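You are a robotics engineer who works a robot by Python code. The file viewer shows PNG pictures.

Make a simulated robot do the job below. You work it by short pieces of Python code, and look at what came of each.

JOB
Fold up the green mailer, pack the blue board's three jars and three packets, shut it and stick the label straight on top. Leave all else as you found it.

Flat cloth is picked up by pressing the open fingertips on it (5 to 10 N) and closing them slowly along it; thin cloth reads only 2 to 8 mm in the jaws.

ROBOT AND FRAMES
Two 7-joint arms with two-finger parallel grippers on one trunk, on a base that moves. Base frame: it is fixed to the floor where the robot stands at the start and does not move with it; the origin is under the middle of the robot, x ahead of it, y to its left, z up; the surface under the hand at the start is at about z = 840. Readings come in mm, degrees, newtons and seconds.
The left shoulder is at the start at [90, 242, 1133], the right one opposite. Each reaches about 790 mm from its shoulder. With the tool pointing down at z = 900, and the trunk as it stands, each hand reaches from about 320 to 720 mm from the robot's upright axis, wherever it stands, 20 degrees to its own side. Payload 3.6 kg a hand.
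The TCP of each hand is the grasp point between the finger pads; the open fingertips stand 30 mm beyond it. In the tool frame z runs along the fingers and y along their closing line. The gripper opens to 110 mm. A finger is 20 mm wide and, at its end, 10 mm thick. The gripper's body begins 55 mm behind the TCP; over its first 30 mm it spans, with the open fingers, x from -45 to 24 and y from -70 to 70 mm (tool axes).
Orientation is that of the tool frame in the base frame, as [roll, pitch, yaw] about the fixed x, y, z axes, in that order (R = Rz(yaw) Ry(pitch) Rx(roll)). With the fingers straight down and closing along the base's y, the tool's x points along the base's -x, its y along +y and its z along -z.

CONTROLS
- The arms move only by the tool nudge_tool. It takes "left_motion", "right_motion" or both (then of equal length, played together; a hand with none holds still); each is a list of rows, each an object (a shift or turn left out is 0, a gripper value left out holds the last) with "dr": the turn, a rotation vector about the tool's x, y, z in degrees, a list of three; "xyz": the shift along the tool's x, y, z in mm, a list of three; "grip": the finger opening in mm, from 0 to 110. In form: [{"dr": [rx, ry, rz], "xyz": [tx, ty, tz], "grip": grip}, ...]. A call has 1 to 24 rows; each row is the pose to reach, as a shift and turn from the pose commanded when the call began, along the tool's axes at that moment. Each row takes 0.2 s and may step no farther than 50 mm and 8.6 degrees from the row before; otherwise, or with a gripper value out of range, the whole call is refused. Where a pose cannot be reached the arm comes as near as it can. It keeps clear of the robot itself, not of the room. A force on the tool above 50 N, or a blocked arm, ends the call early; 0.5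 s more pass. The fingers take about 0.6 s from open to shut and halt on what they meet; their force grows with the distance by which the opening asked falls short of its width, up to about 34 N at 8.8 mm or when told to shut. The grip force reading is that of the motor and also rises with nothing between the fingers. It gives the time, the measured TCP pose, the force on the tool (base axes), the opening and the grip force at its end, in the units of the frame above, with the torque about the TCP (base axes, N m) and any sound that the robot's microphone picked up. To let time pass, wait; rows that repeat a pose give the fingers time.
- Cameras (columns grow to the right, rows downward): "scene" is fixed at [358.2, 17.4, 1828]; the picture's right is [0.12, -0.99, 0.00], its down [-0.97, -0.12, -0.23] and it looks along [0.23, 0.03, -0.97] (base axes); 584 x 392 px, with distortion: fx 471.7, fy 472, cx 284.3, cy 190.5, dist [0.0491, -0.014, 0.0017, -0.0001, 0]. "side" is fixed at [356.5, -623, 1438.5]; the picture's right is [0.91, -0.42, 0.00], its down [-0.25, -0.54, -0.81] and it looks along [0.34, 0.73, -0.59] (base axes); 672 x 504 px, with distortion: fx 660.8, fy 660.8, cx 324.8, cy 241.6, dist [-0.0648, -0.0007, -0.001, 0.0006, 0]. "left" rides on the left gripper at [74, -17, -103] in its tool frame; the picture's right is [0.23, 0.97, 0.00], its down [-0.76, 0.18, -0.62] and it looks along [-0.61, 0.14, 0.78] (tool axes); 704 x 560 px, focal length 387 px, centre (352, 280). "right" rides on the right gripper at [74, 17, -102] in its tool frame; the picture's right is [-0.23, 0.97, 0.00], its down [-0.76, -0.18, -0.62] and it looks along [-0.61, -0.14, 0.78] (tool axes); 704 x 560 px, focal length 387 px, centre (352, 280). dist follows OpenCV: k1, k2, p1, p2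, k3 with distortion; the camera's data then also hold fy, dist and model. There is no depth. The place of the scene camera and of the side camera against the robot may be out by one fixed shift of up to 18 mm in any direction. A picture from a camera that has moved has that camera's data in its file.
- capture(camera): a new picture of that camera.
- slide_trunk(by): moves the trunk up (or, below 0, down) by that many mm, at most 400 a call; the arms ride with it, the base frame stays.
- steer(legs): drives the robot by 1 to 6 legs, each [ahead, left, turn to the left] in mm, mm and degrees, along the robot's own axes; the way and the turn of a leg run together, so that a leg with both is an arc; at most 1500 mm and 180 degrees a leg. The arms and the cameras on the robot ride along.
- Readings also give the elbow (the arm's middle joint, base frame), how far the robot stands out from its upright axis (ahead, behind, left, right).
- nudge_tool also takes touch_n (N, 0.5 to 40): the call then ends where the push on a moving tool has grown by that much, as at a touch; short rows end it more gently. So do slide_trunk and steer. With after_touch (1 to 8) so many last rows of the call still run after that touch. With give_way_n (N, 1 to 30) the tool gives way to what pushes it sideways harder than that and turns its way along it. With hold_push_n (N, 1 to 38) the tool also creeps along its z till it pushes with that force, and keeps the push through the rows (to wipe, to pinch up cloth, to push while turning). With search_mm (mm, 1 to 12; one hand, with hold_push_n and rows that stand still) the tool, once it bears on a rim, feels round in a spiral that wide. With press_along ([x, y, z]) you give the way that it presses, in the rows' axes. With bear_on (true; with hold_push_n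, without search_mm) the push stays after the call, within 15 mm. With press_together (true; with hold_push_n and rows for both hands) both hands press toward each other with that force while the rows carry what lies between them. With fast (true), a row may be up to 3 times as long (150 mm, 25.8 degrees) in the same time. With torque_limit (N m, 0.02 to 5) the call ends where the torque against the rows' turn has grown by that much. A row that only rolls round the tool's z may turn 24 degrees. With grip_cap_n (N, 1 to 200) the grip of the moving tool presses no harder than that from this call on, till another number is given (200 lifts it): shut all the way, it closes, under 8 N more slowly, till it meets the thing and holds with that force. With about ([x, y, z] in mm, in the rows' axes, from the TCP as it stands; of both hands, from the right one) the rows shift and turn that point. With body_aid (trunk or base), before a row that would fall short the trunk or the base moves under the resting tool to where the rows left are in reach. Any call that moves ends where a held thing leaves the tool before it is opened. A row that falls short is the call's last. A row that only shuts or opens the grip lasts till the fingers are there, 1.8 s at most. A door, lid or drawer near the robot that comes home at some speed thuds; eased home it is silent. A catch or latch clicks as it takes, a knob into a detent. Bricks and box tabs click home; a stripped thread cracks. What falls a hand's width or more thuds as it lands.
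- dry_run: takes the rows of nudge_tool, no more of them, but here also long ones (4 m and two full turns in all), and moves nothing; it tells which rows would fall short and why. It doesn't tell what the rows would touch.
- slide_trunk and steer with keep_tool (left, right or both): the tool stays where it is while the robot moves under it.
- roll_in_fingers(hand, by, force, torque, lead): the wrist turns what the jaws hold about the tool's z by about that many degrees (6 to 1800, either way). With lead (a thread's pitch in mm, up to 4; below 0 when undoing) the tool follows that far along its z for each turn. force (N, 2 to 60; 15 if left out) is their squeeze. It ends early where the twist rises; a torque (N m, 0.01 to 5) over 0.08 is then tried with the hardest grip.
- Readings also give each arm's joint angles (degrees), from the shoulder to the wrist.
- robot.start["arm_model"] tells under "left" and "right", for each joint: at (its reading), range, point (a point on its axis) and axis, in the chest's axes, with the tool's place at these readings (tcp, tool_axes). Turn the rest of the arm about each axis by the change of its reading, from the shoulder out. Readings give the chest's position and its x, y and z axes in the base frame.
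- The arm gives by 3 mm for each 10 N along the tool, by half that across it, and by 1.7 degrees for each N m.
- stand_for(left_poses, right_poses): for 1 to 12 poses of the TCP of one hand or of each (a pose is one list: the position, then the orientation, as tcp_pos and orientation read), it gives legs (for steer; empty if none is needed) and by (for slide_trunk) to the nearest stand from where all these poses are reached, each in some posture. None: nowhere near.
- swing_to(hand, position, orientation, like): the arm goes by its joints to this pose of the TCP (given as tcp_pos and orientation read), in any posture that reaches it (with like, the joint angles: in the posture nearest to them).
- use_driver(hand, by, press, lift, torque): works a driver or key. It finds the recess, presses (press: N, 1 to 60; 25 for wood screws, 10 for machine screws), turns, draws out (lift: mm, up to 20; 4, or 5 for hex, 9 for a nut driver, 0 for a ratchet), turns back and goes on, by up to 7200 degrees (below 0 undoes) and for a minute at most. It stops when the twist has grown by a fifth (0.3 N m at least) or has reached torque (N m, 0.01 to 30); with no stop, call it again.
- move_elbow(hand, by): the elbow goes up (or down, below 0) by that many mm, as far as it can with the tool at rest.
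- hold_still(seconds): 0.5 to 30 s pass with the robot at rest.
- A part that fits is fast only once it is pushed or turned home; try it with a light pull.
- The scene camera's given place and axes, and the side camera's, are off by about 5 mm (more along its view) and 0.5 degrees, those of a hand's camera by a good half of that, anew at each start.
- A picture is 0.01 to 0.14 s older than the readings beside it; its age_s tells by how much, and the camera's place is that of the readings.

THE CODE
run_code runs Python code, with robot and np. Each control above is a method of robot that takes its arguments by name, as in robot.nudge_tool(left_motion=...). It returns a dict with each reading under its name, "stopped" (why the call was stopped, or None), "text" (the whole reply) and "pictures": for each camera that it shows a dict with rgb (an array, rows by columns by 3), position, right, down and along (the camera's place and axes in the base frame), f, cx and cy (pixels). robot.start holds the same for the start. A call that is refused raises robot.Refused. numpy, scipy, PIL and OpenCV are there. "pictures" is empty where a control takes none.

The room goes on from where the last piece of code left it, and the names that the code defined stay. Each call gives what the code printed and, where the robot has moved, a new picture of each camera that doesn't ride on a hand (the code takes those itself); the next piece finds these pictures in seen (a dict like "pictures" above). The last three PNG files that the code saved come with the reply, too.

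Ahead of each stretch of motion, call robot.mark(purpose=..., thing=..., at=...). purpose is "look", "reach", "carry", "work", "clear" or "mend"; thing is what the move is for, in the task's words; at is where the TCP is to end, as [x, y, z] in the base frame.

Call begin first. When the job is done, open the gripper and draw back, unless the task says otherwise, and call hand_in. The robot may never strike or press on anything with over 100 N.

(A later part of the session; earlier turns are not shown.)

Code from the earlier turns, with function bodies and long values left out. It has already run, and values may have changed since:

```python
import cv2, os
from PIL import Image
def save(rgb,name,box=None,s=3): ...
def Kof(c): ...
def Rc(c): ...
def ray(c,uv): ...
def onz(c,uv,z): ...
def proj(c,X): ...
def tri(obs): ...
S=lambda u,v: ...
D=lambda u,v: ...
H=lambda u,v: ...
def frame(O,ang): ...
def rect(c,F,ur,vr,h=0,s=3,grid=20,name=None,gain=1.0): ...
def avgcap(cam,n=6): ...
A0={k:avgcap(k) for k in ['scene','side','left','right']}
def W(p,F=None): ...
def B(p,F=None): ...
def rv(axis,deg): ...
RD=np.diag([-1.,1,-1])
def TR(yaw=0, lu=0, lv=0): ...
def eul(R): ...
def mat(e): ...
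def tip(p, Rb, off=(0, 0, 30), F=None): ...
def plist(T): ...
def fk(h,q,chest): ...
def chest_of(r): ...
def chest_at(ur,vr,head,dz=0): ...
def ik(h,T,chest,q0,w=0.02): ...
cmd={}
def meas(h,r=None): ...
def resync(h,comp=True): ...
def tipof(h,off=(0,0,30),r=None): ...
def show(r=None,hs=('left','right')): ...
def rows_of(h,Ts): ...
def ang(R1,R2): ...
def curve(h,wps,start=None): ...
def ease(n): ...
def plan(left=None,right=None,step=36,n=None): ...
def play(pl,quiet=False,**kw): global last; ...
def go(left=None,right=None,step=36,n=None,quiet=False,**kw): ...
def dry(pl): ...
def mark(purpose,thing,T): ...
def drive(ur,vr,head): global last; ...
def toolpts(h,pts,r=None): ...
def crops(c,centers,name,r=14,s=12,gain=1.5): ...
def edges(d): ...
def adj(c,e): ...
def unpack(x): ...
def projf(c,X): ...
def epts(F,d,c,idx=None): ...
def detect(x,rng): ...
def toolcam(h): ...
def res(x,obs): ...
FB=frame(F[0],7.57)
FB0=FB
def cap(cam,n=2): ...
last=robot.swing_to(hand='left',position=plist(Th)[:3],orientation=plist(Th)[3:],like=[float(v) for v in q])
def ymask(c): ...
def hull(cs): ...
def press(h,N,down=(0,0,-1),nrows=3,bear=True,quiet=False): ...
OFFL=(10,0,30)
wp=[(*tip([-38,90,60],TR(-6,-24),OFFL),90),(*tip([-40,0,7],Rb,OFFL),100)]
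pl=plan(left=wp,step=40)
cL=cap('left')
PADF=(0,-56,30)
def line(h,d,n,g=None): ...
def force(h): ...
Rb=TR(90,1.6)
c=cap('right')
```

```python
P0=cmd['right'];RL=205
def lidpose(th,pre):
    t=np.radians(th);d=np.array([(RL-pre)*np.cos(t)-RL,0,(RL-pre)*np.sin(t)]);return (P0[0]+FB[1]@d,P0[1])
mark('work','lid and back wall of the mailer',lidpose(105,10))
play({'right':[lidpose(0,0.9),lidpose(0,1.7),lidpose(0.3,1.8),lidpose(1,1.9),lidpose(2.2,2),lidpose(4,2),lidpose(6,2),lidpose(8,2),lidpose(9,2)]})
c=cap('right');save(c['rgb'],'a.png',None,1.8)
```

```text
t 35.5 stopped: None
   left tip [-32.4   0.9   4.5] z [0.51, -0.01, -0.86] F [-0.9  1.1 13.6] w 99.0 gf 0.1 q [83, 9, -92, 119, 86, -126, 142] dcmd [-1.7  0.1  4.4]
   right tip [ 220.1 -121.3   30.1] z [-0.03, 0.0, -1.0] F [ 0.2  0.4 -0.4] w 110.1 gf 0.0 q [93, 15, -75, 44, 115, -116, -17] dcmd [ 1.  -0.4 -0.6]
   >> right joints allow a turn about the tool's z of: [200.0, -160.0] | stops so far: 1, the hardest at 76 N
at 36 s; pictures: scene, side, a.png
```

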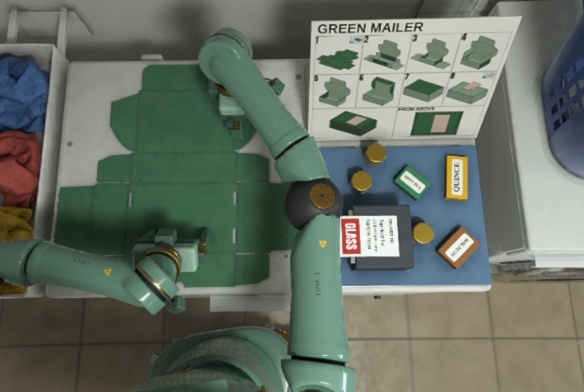

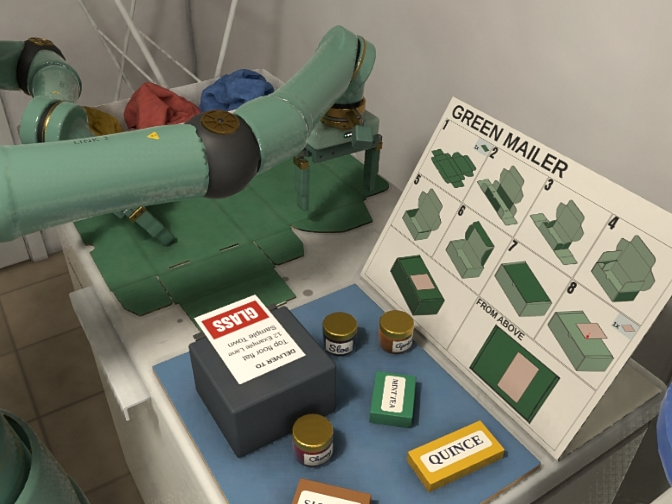

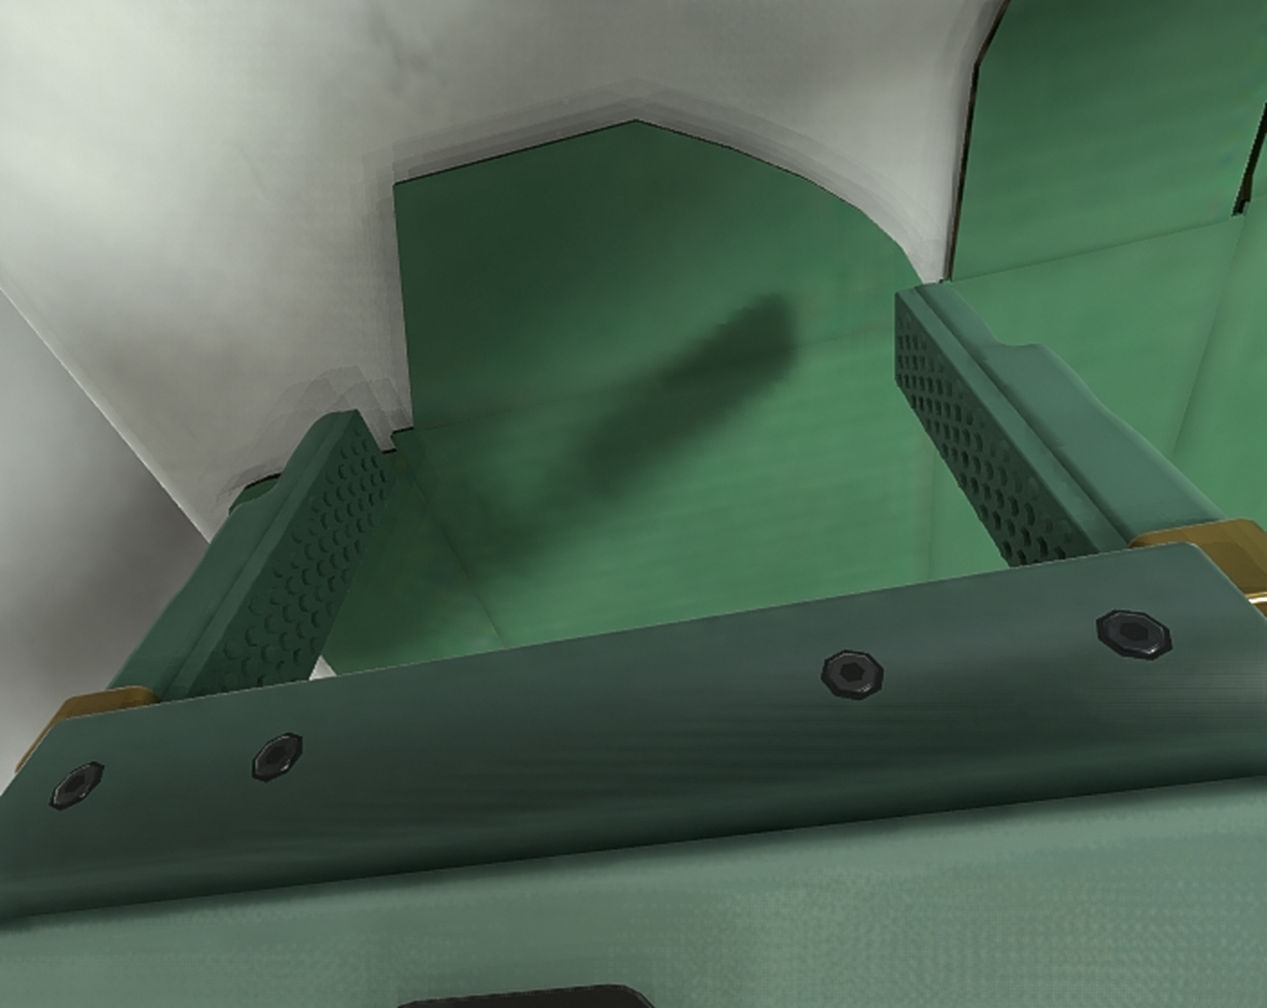

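```python
rect(c,FB,(140,380),(-220,20),s=4,h=-0.5,name='a.png',gain=1.3)
cD=cap('side',6);save(cD['rgb'],'b.png',(280,130,420,250),8)
cS=cap('scene',6)
d=np.abs(cS['rgb'].astype(int)-A0['scene']['rgb'].astype(int)).max(2);save(np.clip(d*3,0,255).astype(np.uint8),'c.png',(30,40,330,320),3)
```

```text
at 36 s; pictures: a.png, b.png, c.png
```

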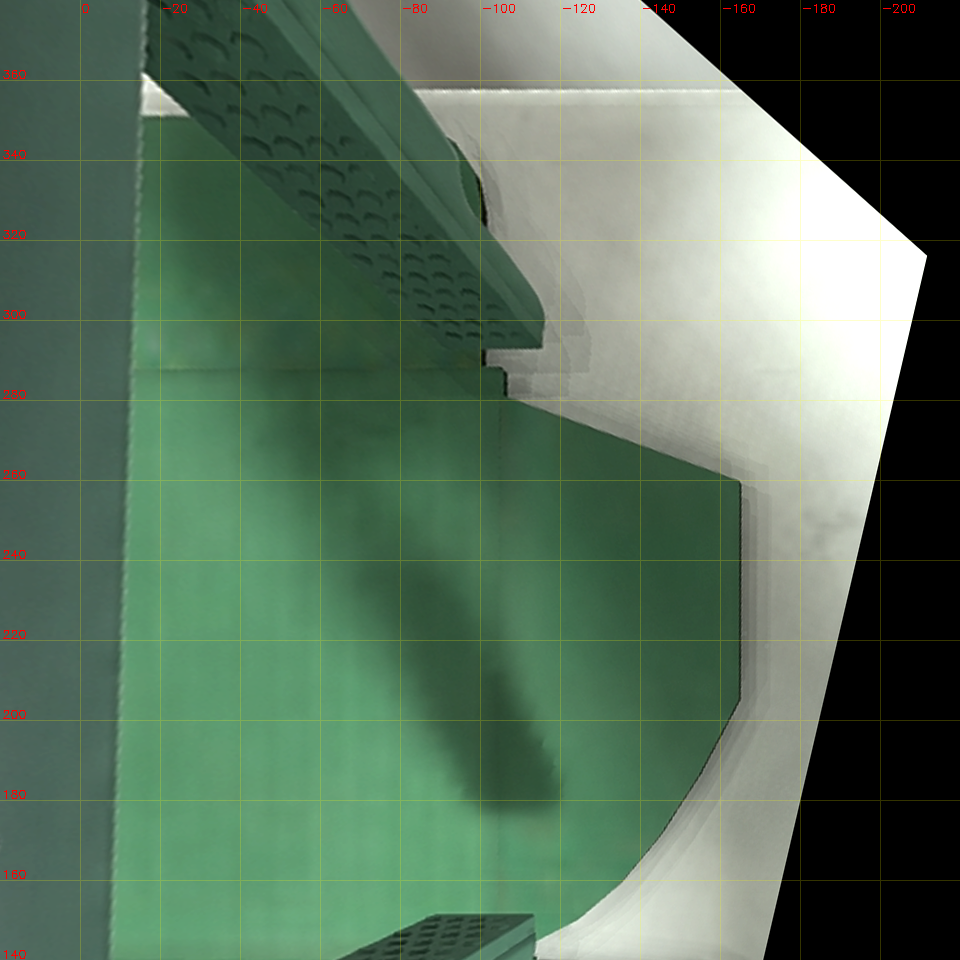

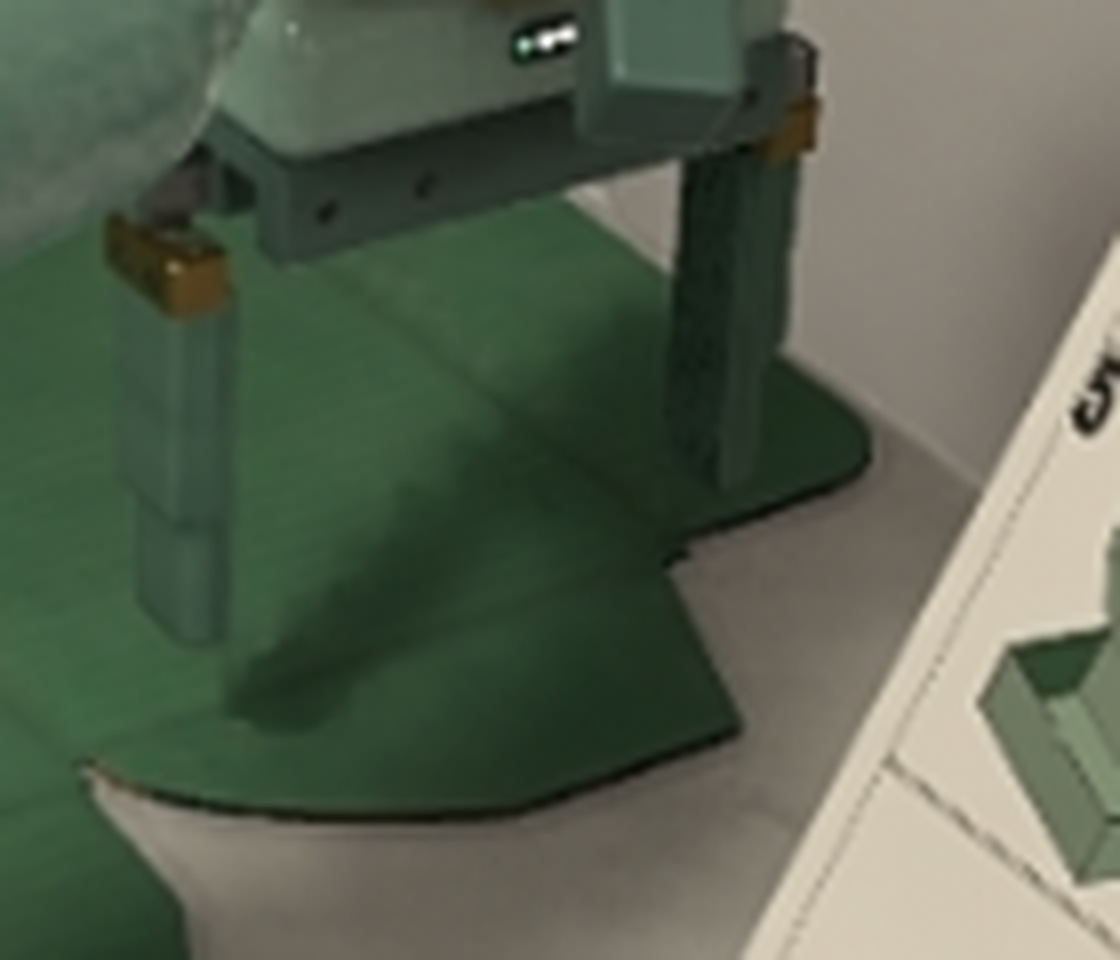

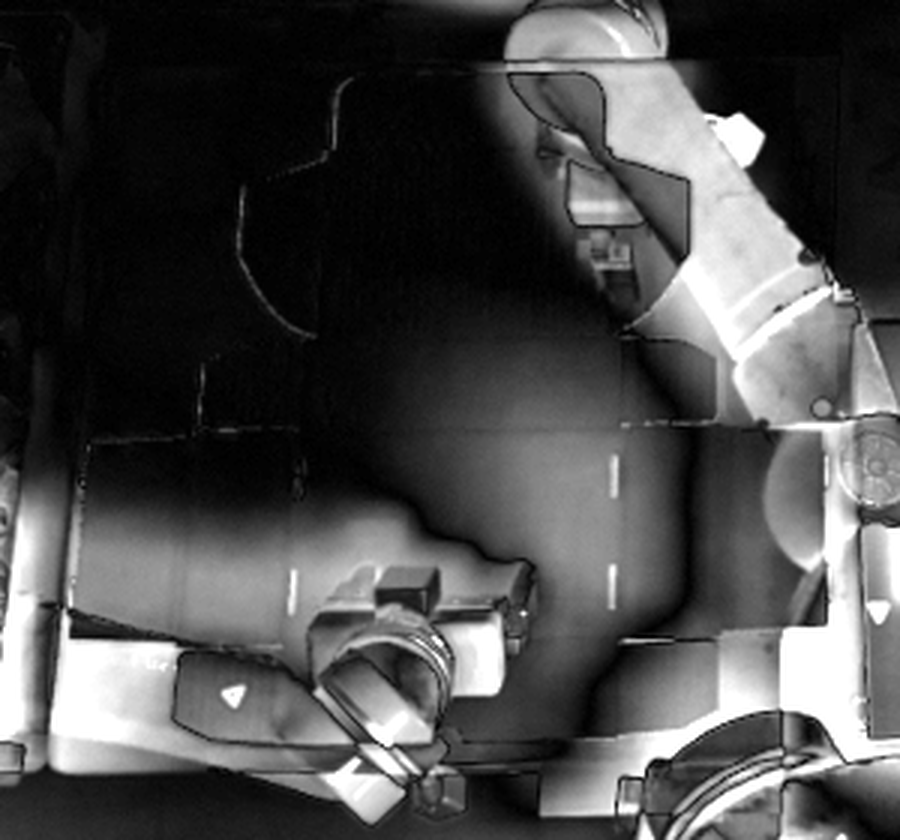

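```python
def at0(du,dh): return (P0[0]+FB[1]@np.array([du,0,dh]),P0[1])
mark('mend','lid edge of the mailer',at0(-3,0))
play({'right':[at0(0,20),at0(2.5,9),at0(3,3),at0(2.5,0.5),at0(2,-0.4),at0(1,-0.5),at0(0,-0.5),at0(-1,-0.5),at0(-2,-0.5),at0(-3,-0.5),at0(-3,-0.5),at0(-3,-0.5)]})
c=cap('right');save(c['rgb'],'a.png',(150,190,290,300),8)
```

```text
t 38.0 stopped: None
   left tip [-32.8   0.1   4.8] z [0.5, -0.01, -0.86] F [-3.   2.  14.6] w 99.0 gf 0.1 q [83, 9, -92, 120, 86, -125, 142] dcmd [-2.  -0.7  4.8]
   right tip [ 222.1 -122.2   -1.4] z [-0.03, 0.0, -1.0] F [ 5.7 -1.1  0.4] w 110.1 gf 0.2 q [90, 14, -74, 41, 110, -112, -20] dcmd [ 1.3 -1.3  0.2]
   >> right joints allow a turn about the tool's z of: [200.0, -150.0] | stops so far: 1, the hardest at 76 N
at 38 s; pictures: scene, side, a.png
```

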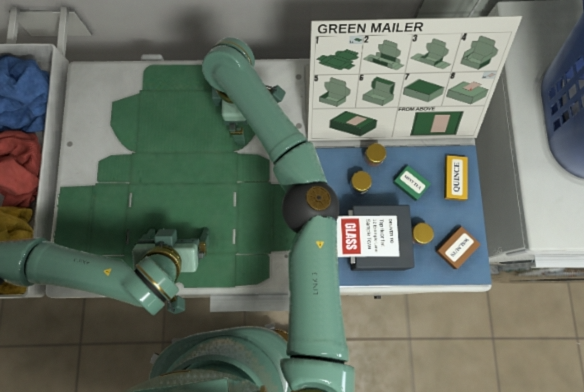

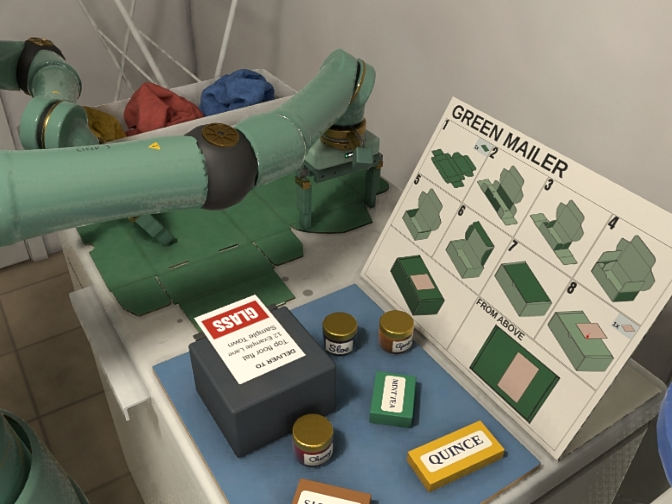

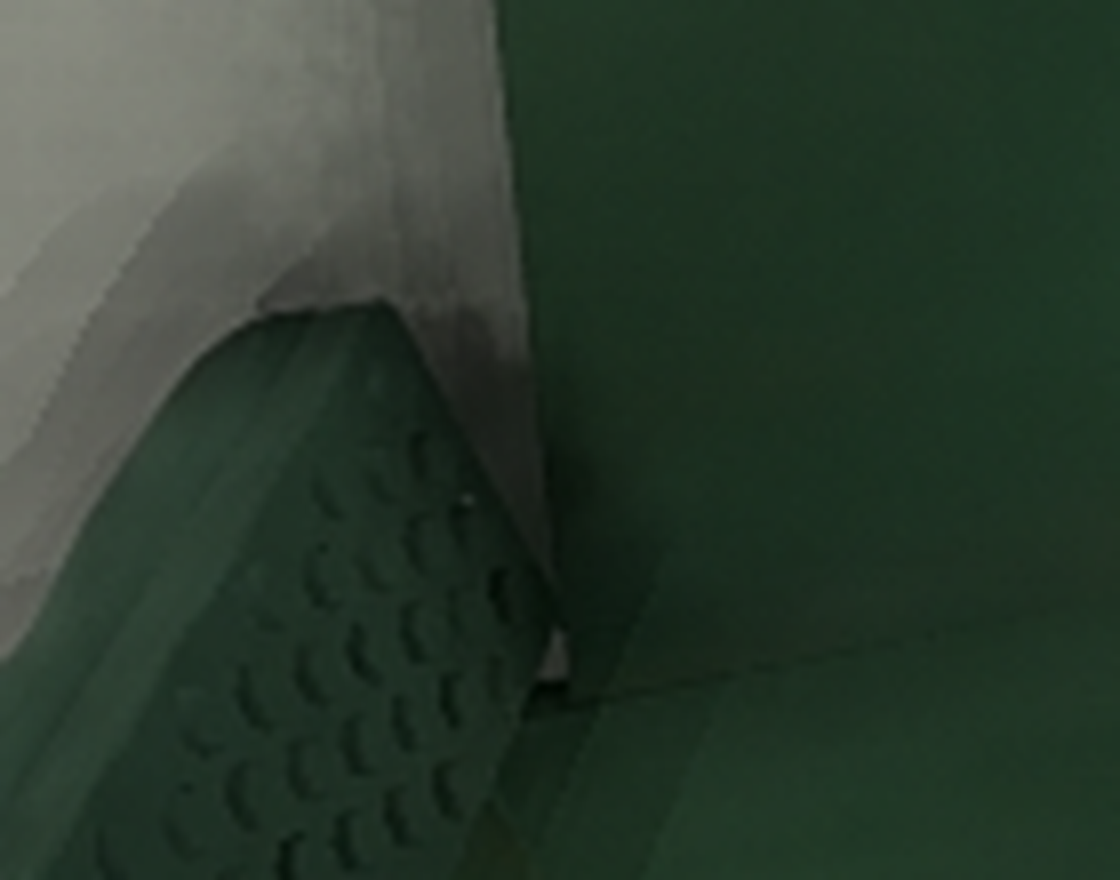

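```python
mark('work','lid and back wall of the mailer',lidpose(105,10))
play({'right':[at0(-3.2,0.2),at0(-3.3,1.2),at0(-3.4,2.5),at0(-3.5,4),at0(-3.5,4),at0(-3.5,4)]})
c=cap('right');save(c['rgb'],'a.png',(150,190,290,300),8)
save(c['rgb'],'b.png',None,1.6)
```

```text
t 39.3 stopped: None
   left tip [-33.    0.    4.7] z [0.5, -0.01, -0.86] F [-3.2  1.6 13.3] w 99.0 gf 0.0 q [83, 9, -92, 120, 86, -125, 142] dcmd [-2.2 -0.8  4.7]
   right tip [ 222.5 -123.5    0.5] z [-0.03, 0.0, -1.0] F [ 5.5 -0.   0. ] w 110.1 gf 0.3 q [90, 14, -74, 42, 111, -112, -20] dcmd [ 2.4 -2.6 -2.4]
   >> right joints allow a turn about the tool's z of: [200.0, -150.0] | stops so far: 1, the hardest at 76 N
at 39 s; pictures: scene, side, a.png, b.png
```

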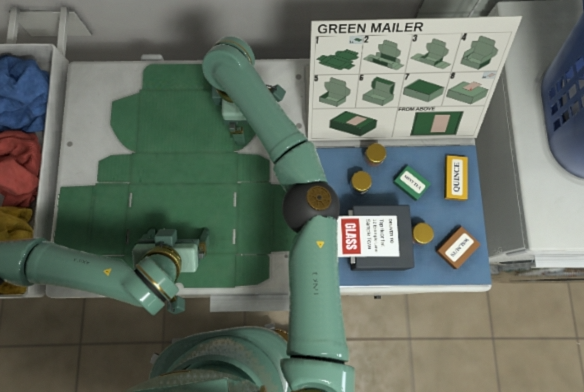

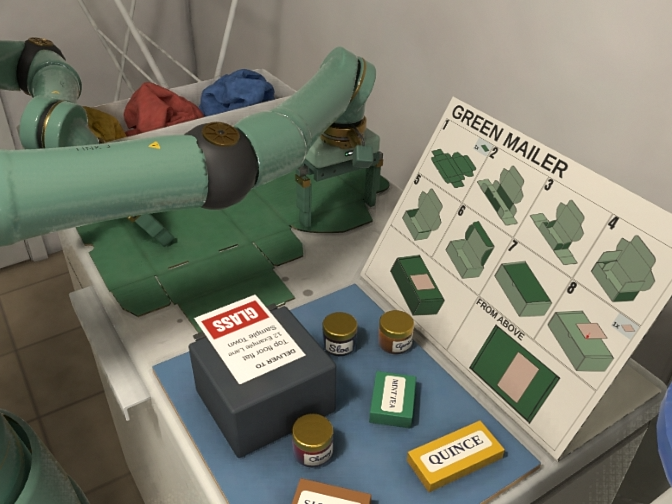

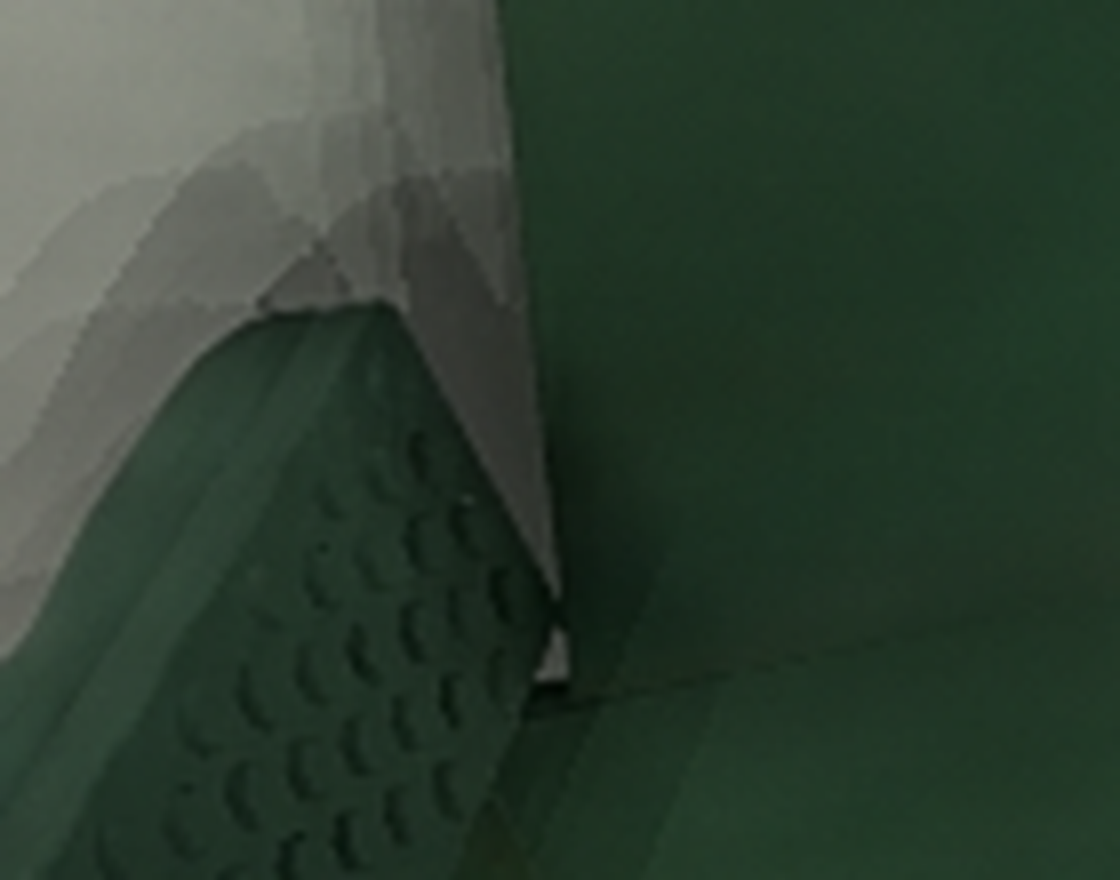

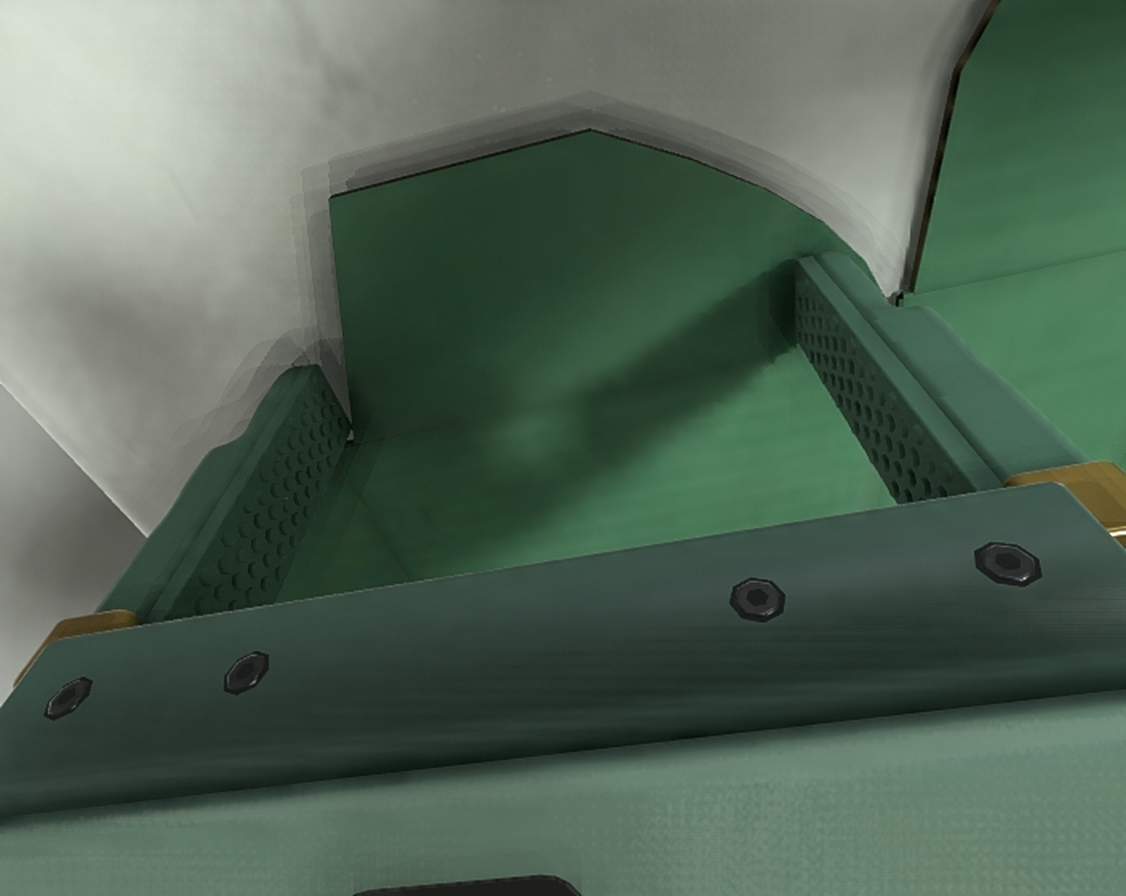

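```python
play({'right':[lidpose(t,p) for t,p in [(1.8,3.7),(3,3.8),(4.8,3.9),(7,4.0),(9.5,4.2),(12,4.4),(14,4.6),(15,4.7),(15,4.7)]]})
c=cap('right');save(c['rgb'],'b.png',None,1.6)
cD=cap('side',3);save(cD['rgb'],'a.png',(200,80,440,300),5)
```

```text
t 41.2 stopped: None
   left tip [-33.1  -0.    4.7] z [0.5, -0.01, -0.86] F [-3.8  2.1 14.6] w 99.0 gf 0.1 q [83, 9, -92, 120, 86, -125, 142] dcmd [-2.2 -0.8  4.7]
   right tip [ 214.3 -122.2   51. ] z [-0.03, -0.0, -1.0] F [ 6.6 -1.   0.1] w 110.1 gf 0.1 q [94, 17, -74, 48, 117, -120, -12] dcmd [ 2.1 -1.3  0.3]
   >> right joints allow a turn about the tool's z of: [210.0, -160.0] | stops so far: 1, the hardest at 76 N
at 41 s; pictures: scene, side, b.png, a.png
```

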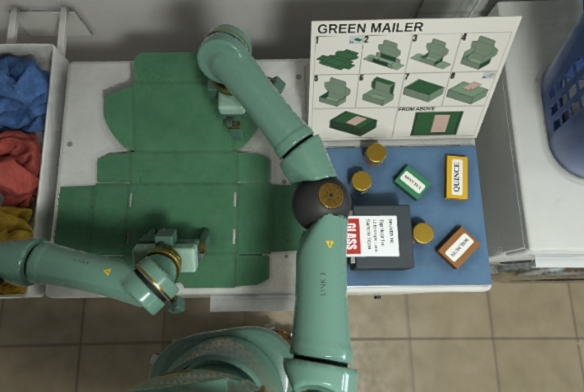

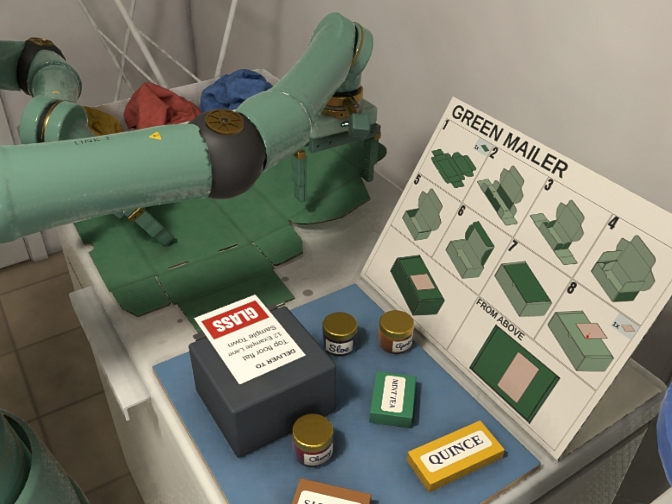

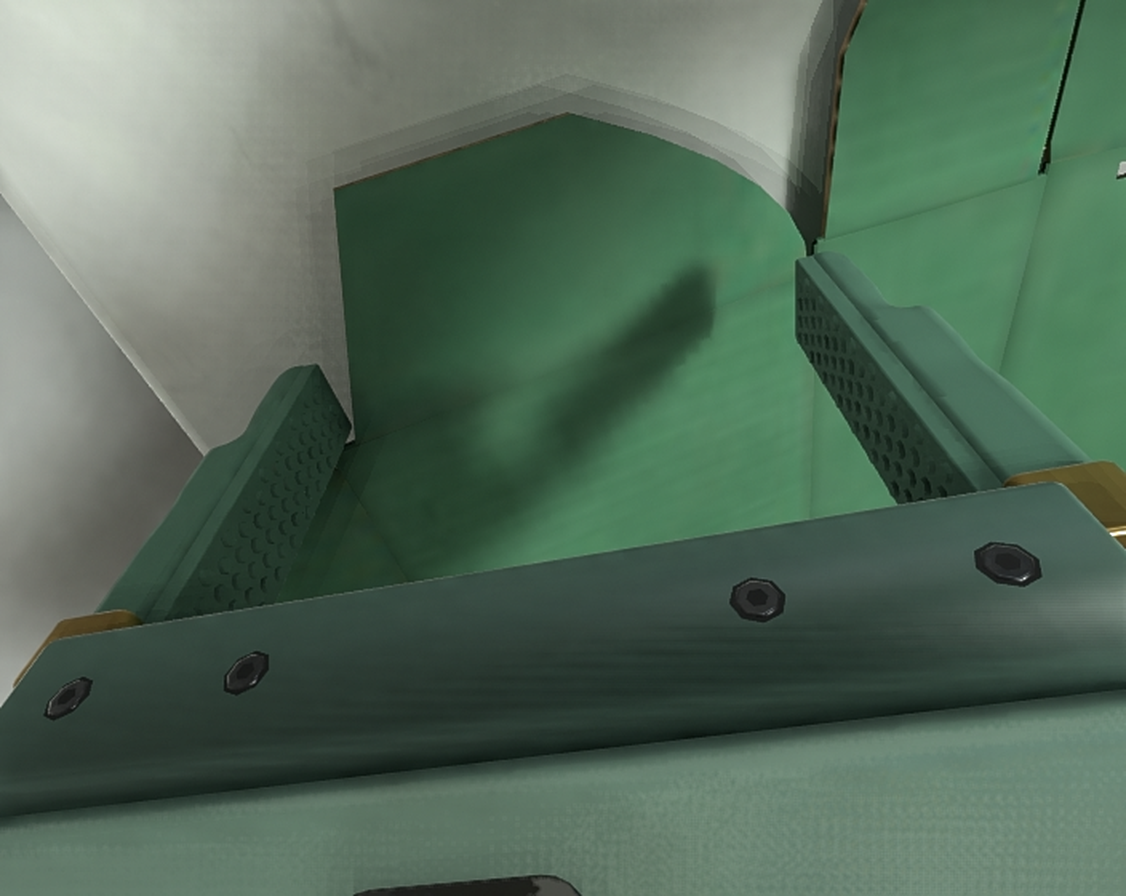

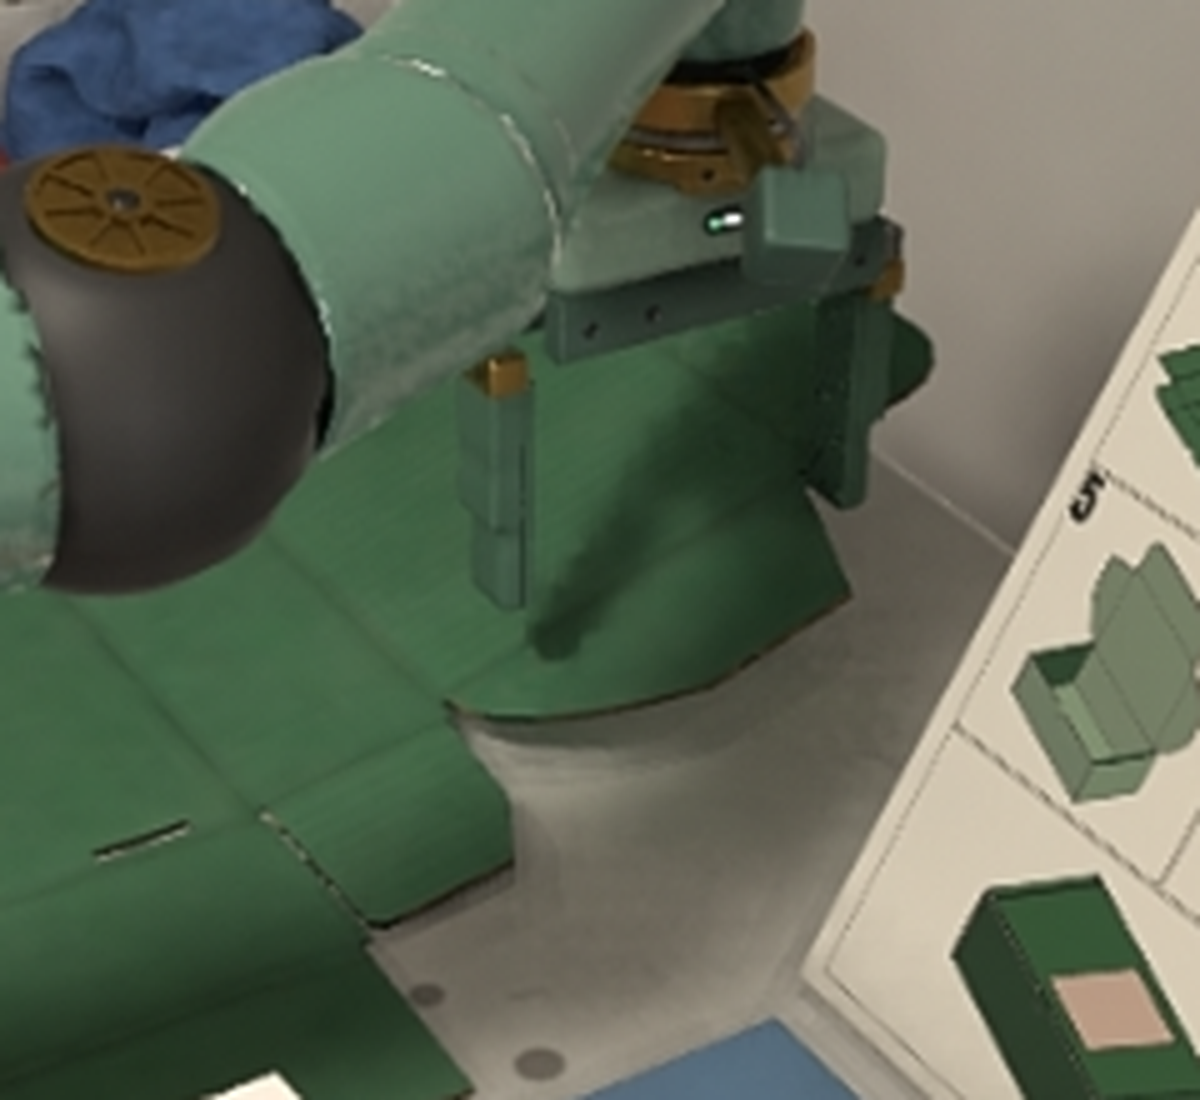

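```python
AU=73.5;AV=114.5
# panel: (parent, hinge point (flat u,v), hinge axis (positive = valley fold), polygon in flat coordinates)
def mir(poly,s): return [(u,v*s) for u,v in poly]
PAN={'base':(None,None,None,[(-AU,-AV),(AU,-AV),(AU,AV),(-AU,AV)]),
 'front':('base',(-AU,0),(0,1,0),[(-AU,-113),(-142,-113),(-142,-10),(-132,0),(-142,10),(-142,113),(-AU,113)]),
 'back':('base',(AU,0),(0,-1,0),[(AU,-113),(142,-113),(142,113),(AU,113)]),
 'lid':('back',(142,0),(0,-1,0),[(142,-104.5),(287.5,-104.5),(287.5,104.5),(142,104.5)]),
 'tuck':('lid',(287.5,0),(0,-1,0),[(287.5,-100.3),(330,-100.3),(343,-95),(349,-81),(349,81),(343,95),(330,100.3),(287.5,100.3)])}
for n,s in (('L',1),('R',-1)):
    PAN['fear'+n]=('front',(0,113*s),(s,0,0),mir([(-76.5,113),(-139.8,113),(-137,157),(-124,182.3),(-80,182.3),(-76.5,179)],s))
    PAN['bear'+n]=('back',(0,113*s),(s,0,0),mir([(76.5,113),(139.8,113),(137,157),(124,182.3),(80,182.3),(76.5,179)],s))
    PAN['dust'+n]=('lid',(0,104*s),(s,0,0),mir([(143,104),(280.7,104),(259.2,163.6),(206,163.6),(176,146),(160,134),(149,121)],s))
    PAN['out'+n]=('base',(0,AV*s),(s,0,0),mir([(-75,AV),(75,AV),(75,184.3),(-75,184.3)],s))
    PAN['sp'+n]=('out'+n,(0,184.3*s),(s,0,0),mir([(-71.5,184.3),(71.5,184.3),(71.5,189.8),(-71.5,189.8)],s))
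    PAN['in'+n]=('sp'+n,(0,189.8*s),(s,0,0),mir([(-71.4,189.8),(71.4,189.8),(68.5,256.5),(-68.5,256.5)],s))
ANG={k:0. for k in PAN}
def ptf(k,A):
    par,hp,ax,_=PAN[k]
    if par is None: return np.eye(3),np.array([0,0,0.8])
    R,t=ptf(par,A);h=np.array([hp[0],hp[1],0.]);Ri=rv(ax,A[k]);return R@Ri,R@(h-Ri@h)+t
def ppt(k,uv,A=None):
    R,t=ptf(k,A or ANG);return R@np.array([uv[0],uv[1],0.])+t
def overlay(c,A=None,name=None,box=None,s=2,F=None,gain=1.2):
    A=A or ANG;F=F or FB;im=Image.fromarray(np.clip(c['rgb']*gain,0,255).astype(np.uint8));box=box or (0,0,im.width,im.height)
    im=np.array(im.crop(box).resize((int((box[2]-box[0])*s),int((box[3]-box[1])*s)),Image.LANCZOS))
    for k in PAN:
        X=np.array([W(ppt(k,p,A),F) for p in PAN[k][3]])
        for i in range(len(X)):
            Y=np.linspace(X[i],X[(i+1)%len(X)],12);Y=Y[((Y-c['position'])@Rc(c)[2])>20]
            if len(Y)<2: continue
            p=(projf(c,Y)-box[:2])*s
            for q in p:
                if np.abs(q).max()<5000: cv2.circle(im,(int(q[0]),int(q[1])),1,(255,40,40),-1)
    if name: Image.fromarray(im).save(name)
    return im
FB=frame(FB0[0]+np.array([0,0,-1.5]),7.57)
th,pre=15,4.7
def radial(th):
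    f=force('right');t=np.radians(th);return f[0]*np.cos(t)+f[2]*np.sin(t),f[0]*np.sin(t)-f[2]*np.cos(t)
play({'right':[lidpose(t,p) for t,p in [(16.5,4.7),(19.5,4.8),(23,4.9),(26.5,5.0),(29,5.1),(30,5.1),(30,5.1)]]});print(radial(30))
if radial(30)[0]>4:
    play({'right':[lidpose(t,p) for t,p in [(31.5,5.1),(34.5,5.1),(38,5.2),(41.5,5.2),(44,5.3),(45,5.3),(45,5.3)]]});print(radial(45));th=45
else: th=30
ANG['back']=th
c=cap('right');overlay(c,name='b.png',s=1.6)
cD=cap('side',3);overlay(cD,name='a.png',box=(100,40,440,330),s=3.5);
```

```text
t 43.0 stopped: None
   left tip [-33.1   0.1   6.2] z [0.5, -0.01, -0.86] F [-2.4  1.6 13.4] w 99.0 gf 0.1 q [83, 9, -92, 120, 86, -125, 142] dcmd [-2.3 -0.8  4.7]
   right tip [ 191.2 -120.7  101.2] z [-0.03, -0.0, -1.0] F [0.4 0.8 0.5] w 110.1 gf 0.0 q [99, 21, -75, 58, 127, -127, -1] dcmd [-0.5  0.2  0.8]
   >> right joints allow a turn about the tool's z of: [200.0, -190.0] | stops so far: 1, the hardest at 76 N
(np.float64(0.5988136369880793), np.float64(-0.2316250546801394))
at 43 s; pictures: scene, side, b.png, a.png
```

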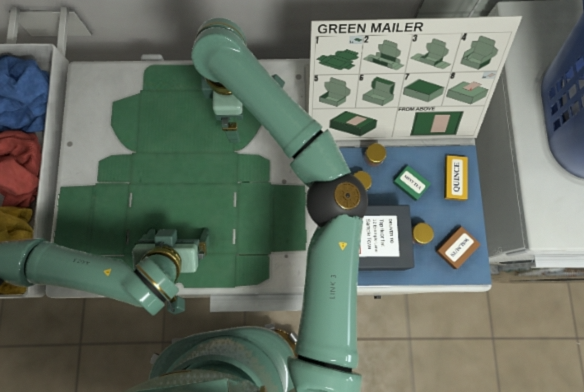

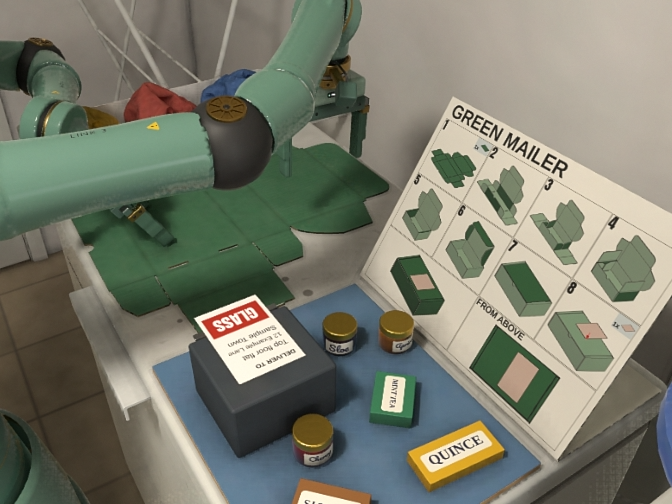

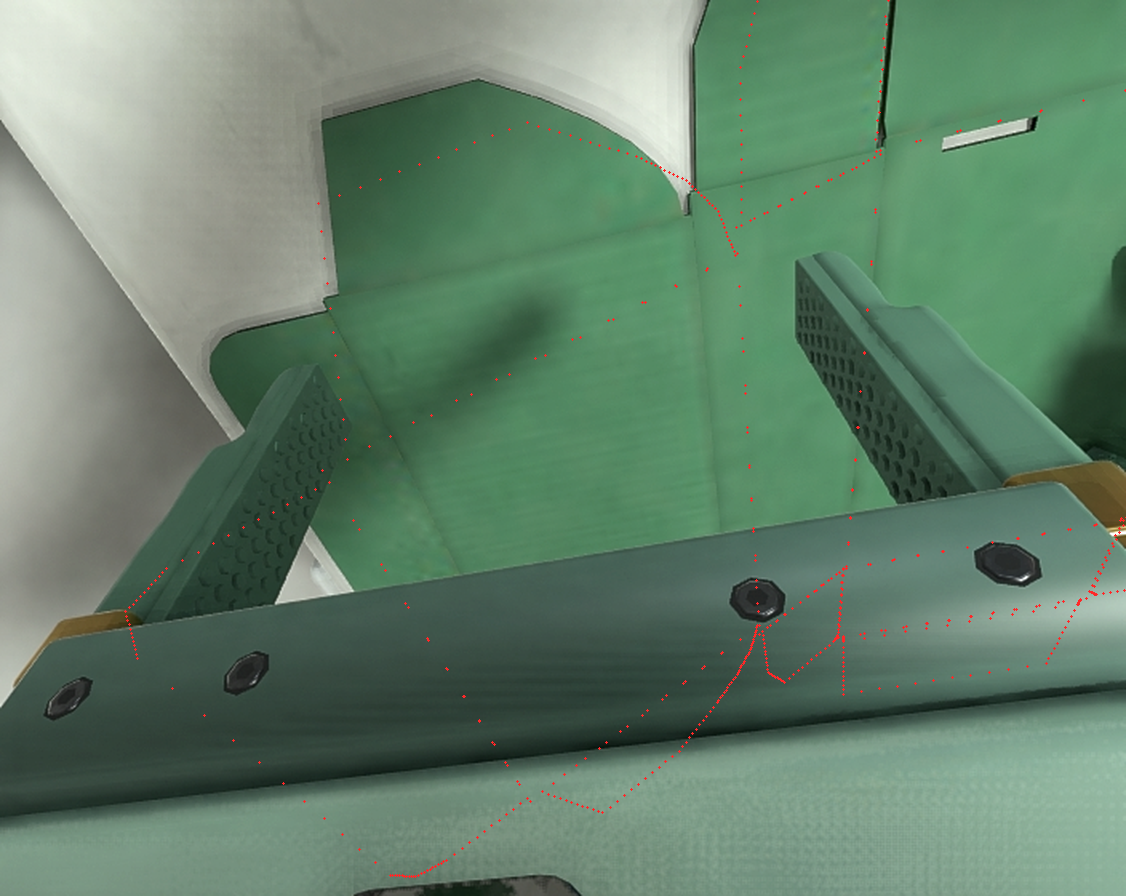

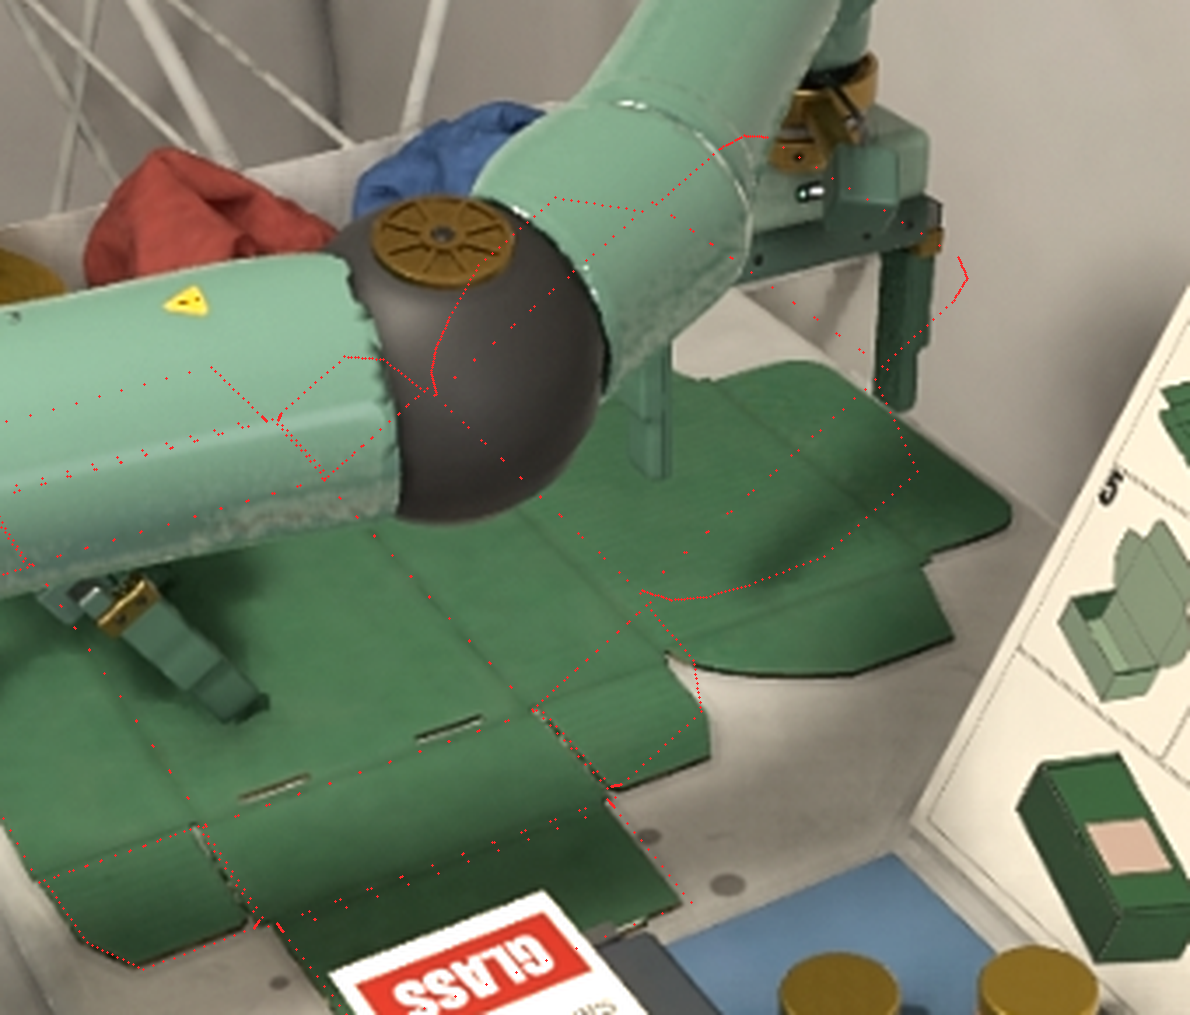

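```python
ANG['back']=0
rect(c,FB,(60,380),(-220,20),s=3.5,h=1.6,name='a.png',gain=1.2)
print(tipof('right',PADF), B(P0[0]+P0[1]@np.array(PADF)))
```

```text
[ 247.2 -120.7   99.4] [ 279.6 -120.9   -1.4]
at 43 s; pictures: a.png
```

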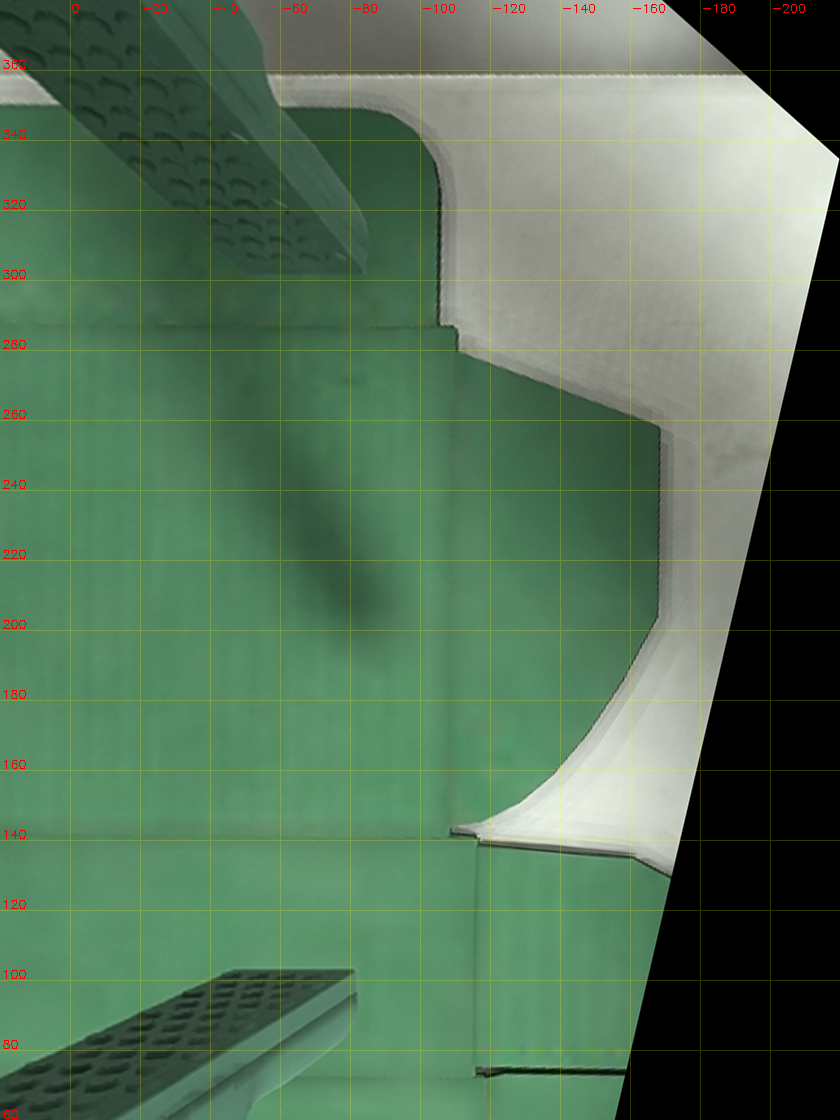

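```python
FB=frame(W([0.3,-1.7,0]),7.57-0.65)
def RT(yaw,ramp=0,roll=0): return rv([0,0,1],yaw)@RD@rv([1,0,0],-ramp)@rv([0,1,0],-roll)
CI=(-10,-56.8,30)
Rb=RT(76,1.4)
mark('mend','lid edge of the mailer',tip([278,-110,0],Rb,CI))
go(right=[tip([281,-110,22],Rb,CI),tip([283,-110,2],Rb,CI)],step=25,quiet=True)
play({'right':line('right',[0,0,-6],10)},touch_n=2.5,quiet=True);print(last['stopped'],tipof('right',CI))
play({'right':line('right',[-9,0,-0.6],15)},touch_n=4);print(tipof('right',CI))
c=cap('right');save(c['rgb'],'a.png',(150,190,290,300),8)
```

```text
stopped in row 9 (right hand): the force on the tool changed by as much as was asked; the commanded pose now lies on the row's line, as far along as the tool got [ 283.5 -109.7   -1.5]
t 49.7 stopped: stopped in row 11 (right hand): the force on the tool changed by as much as was asked; the commanded pose now lies on the row's line, as far along as the tool got
   left tip [-33.4   1.2   6.2] z [0.5, -0.0, -0.86] F [-2.6  2.1 13.9] w 99.0 gf 0.1 q [83, 9, -92, 120, 86, -125, 142] dcmd [-2.3 -0.9  4.7]
   right tip [ 221.5 -108.     0.6] z [-0.02, 0.01, -1.0] F [ 1.1 -0.2 -0.5] w 110.1 gf 0.0 q [90, 13, -74, 42, 110, -111, -5] dcmd [ 0.2 -0.  -0.1]
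   >> right joints allow a turn about the tool's z of: [180.0, -170.0] | stops so far: 1, the hardest at 76 N | stopped in row 11 (right hand): the force on the tool changed by as much as was asked; the commanded pose now lies on the row's line, as far along as the tool got
[ 279.  -111.9   -0.6]
at 50 s; pictures: scene, side, a.png
```

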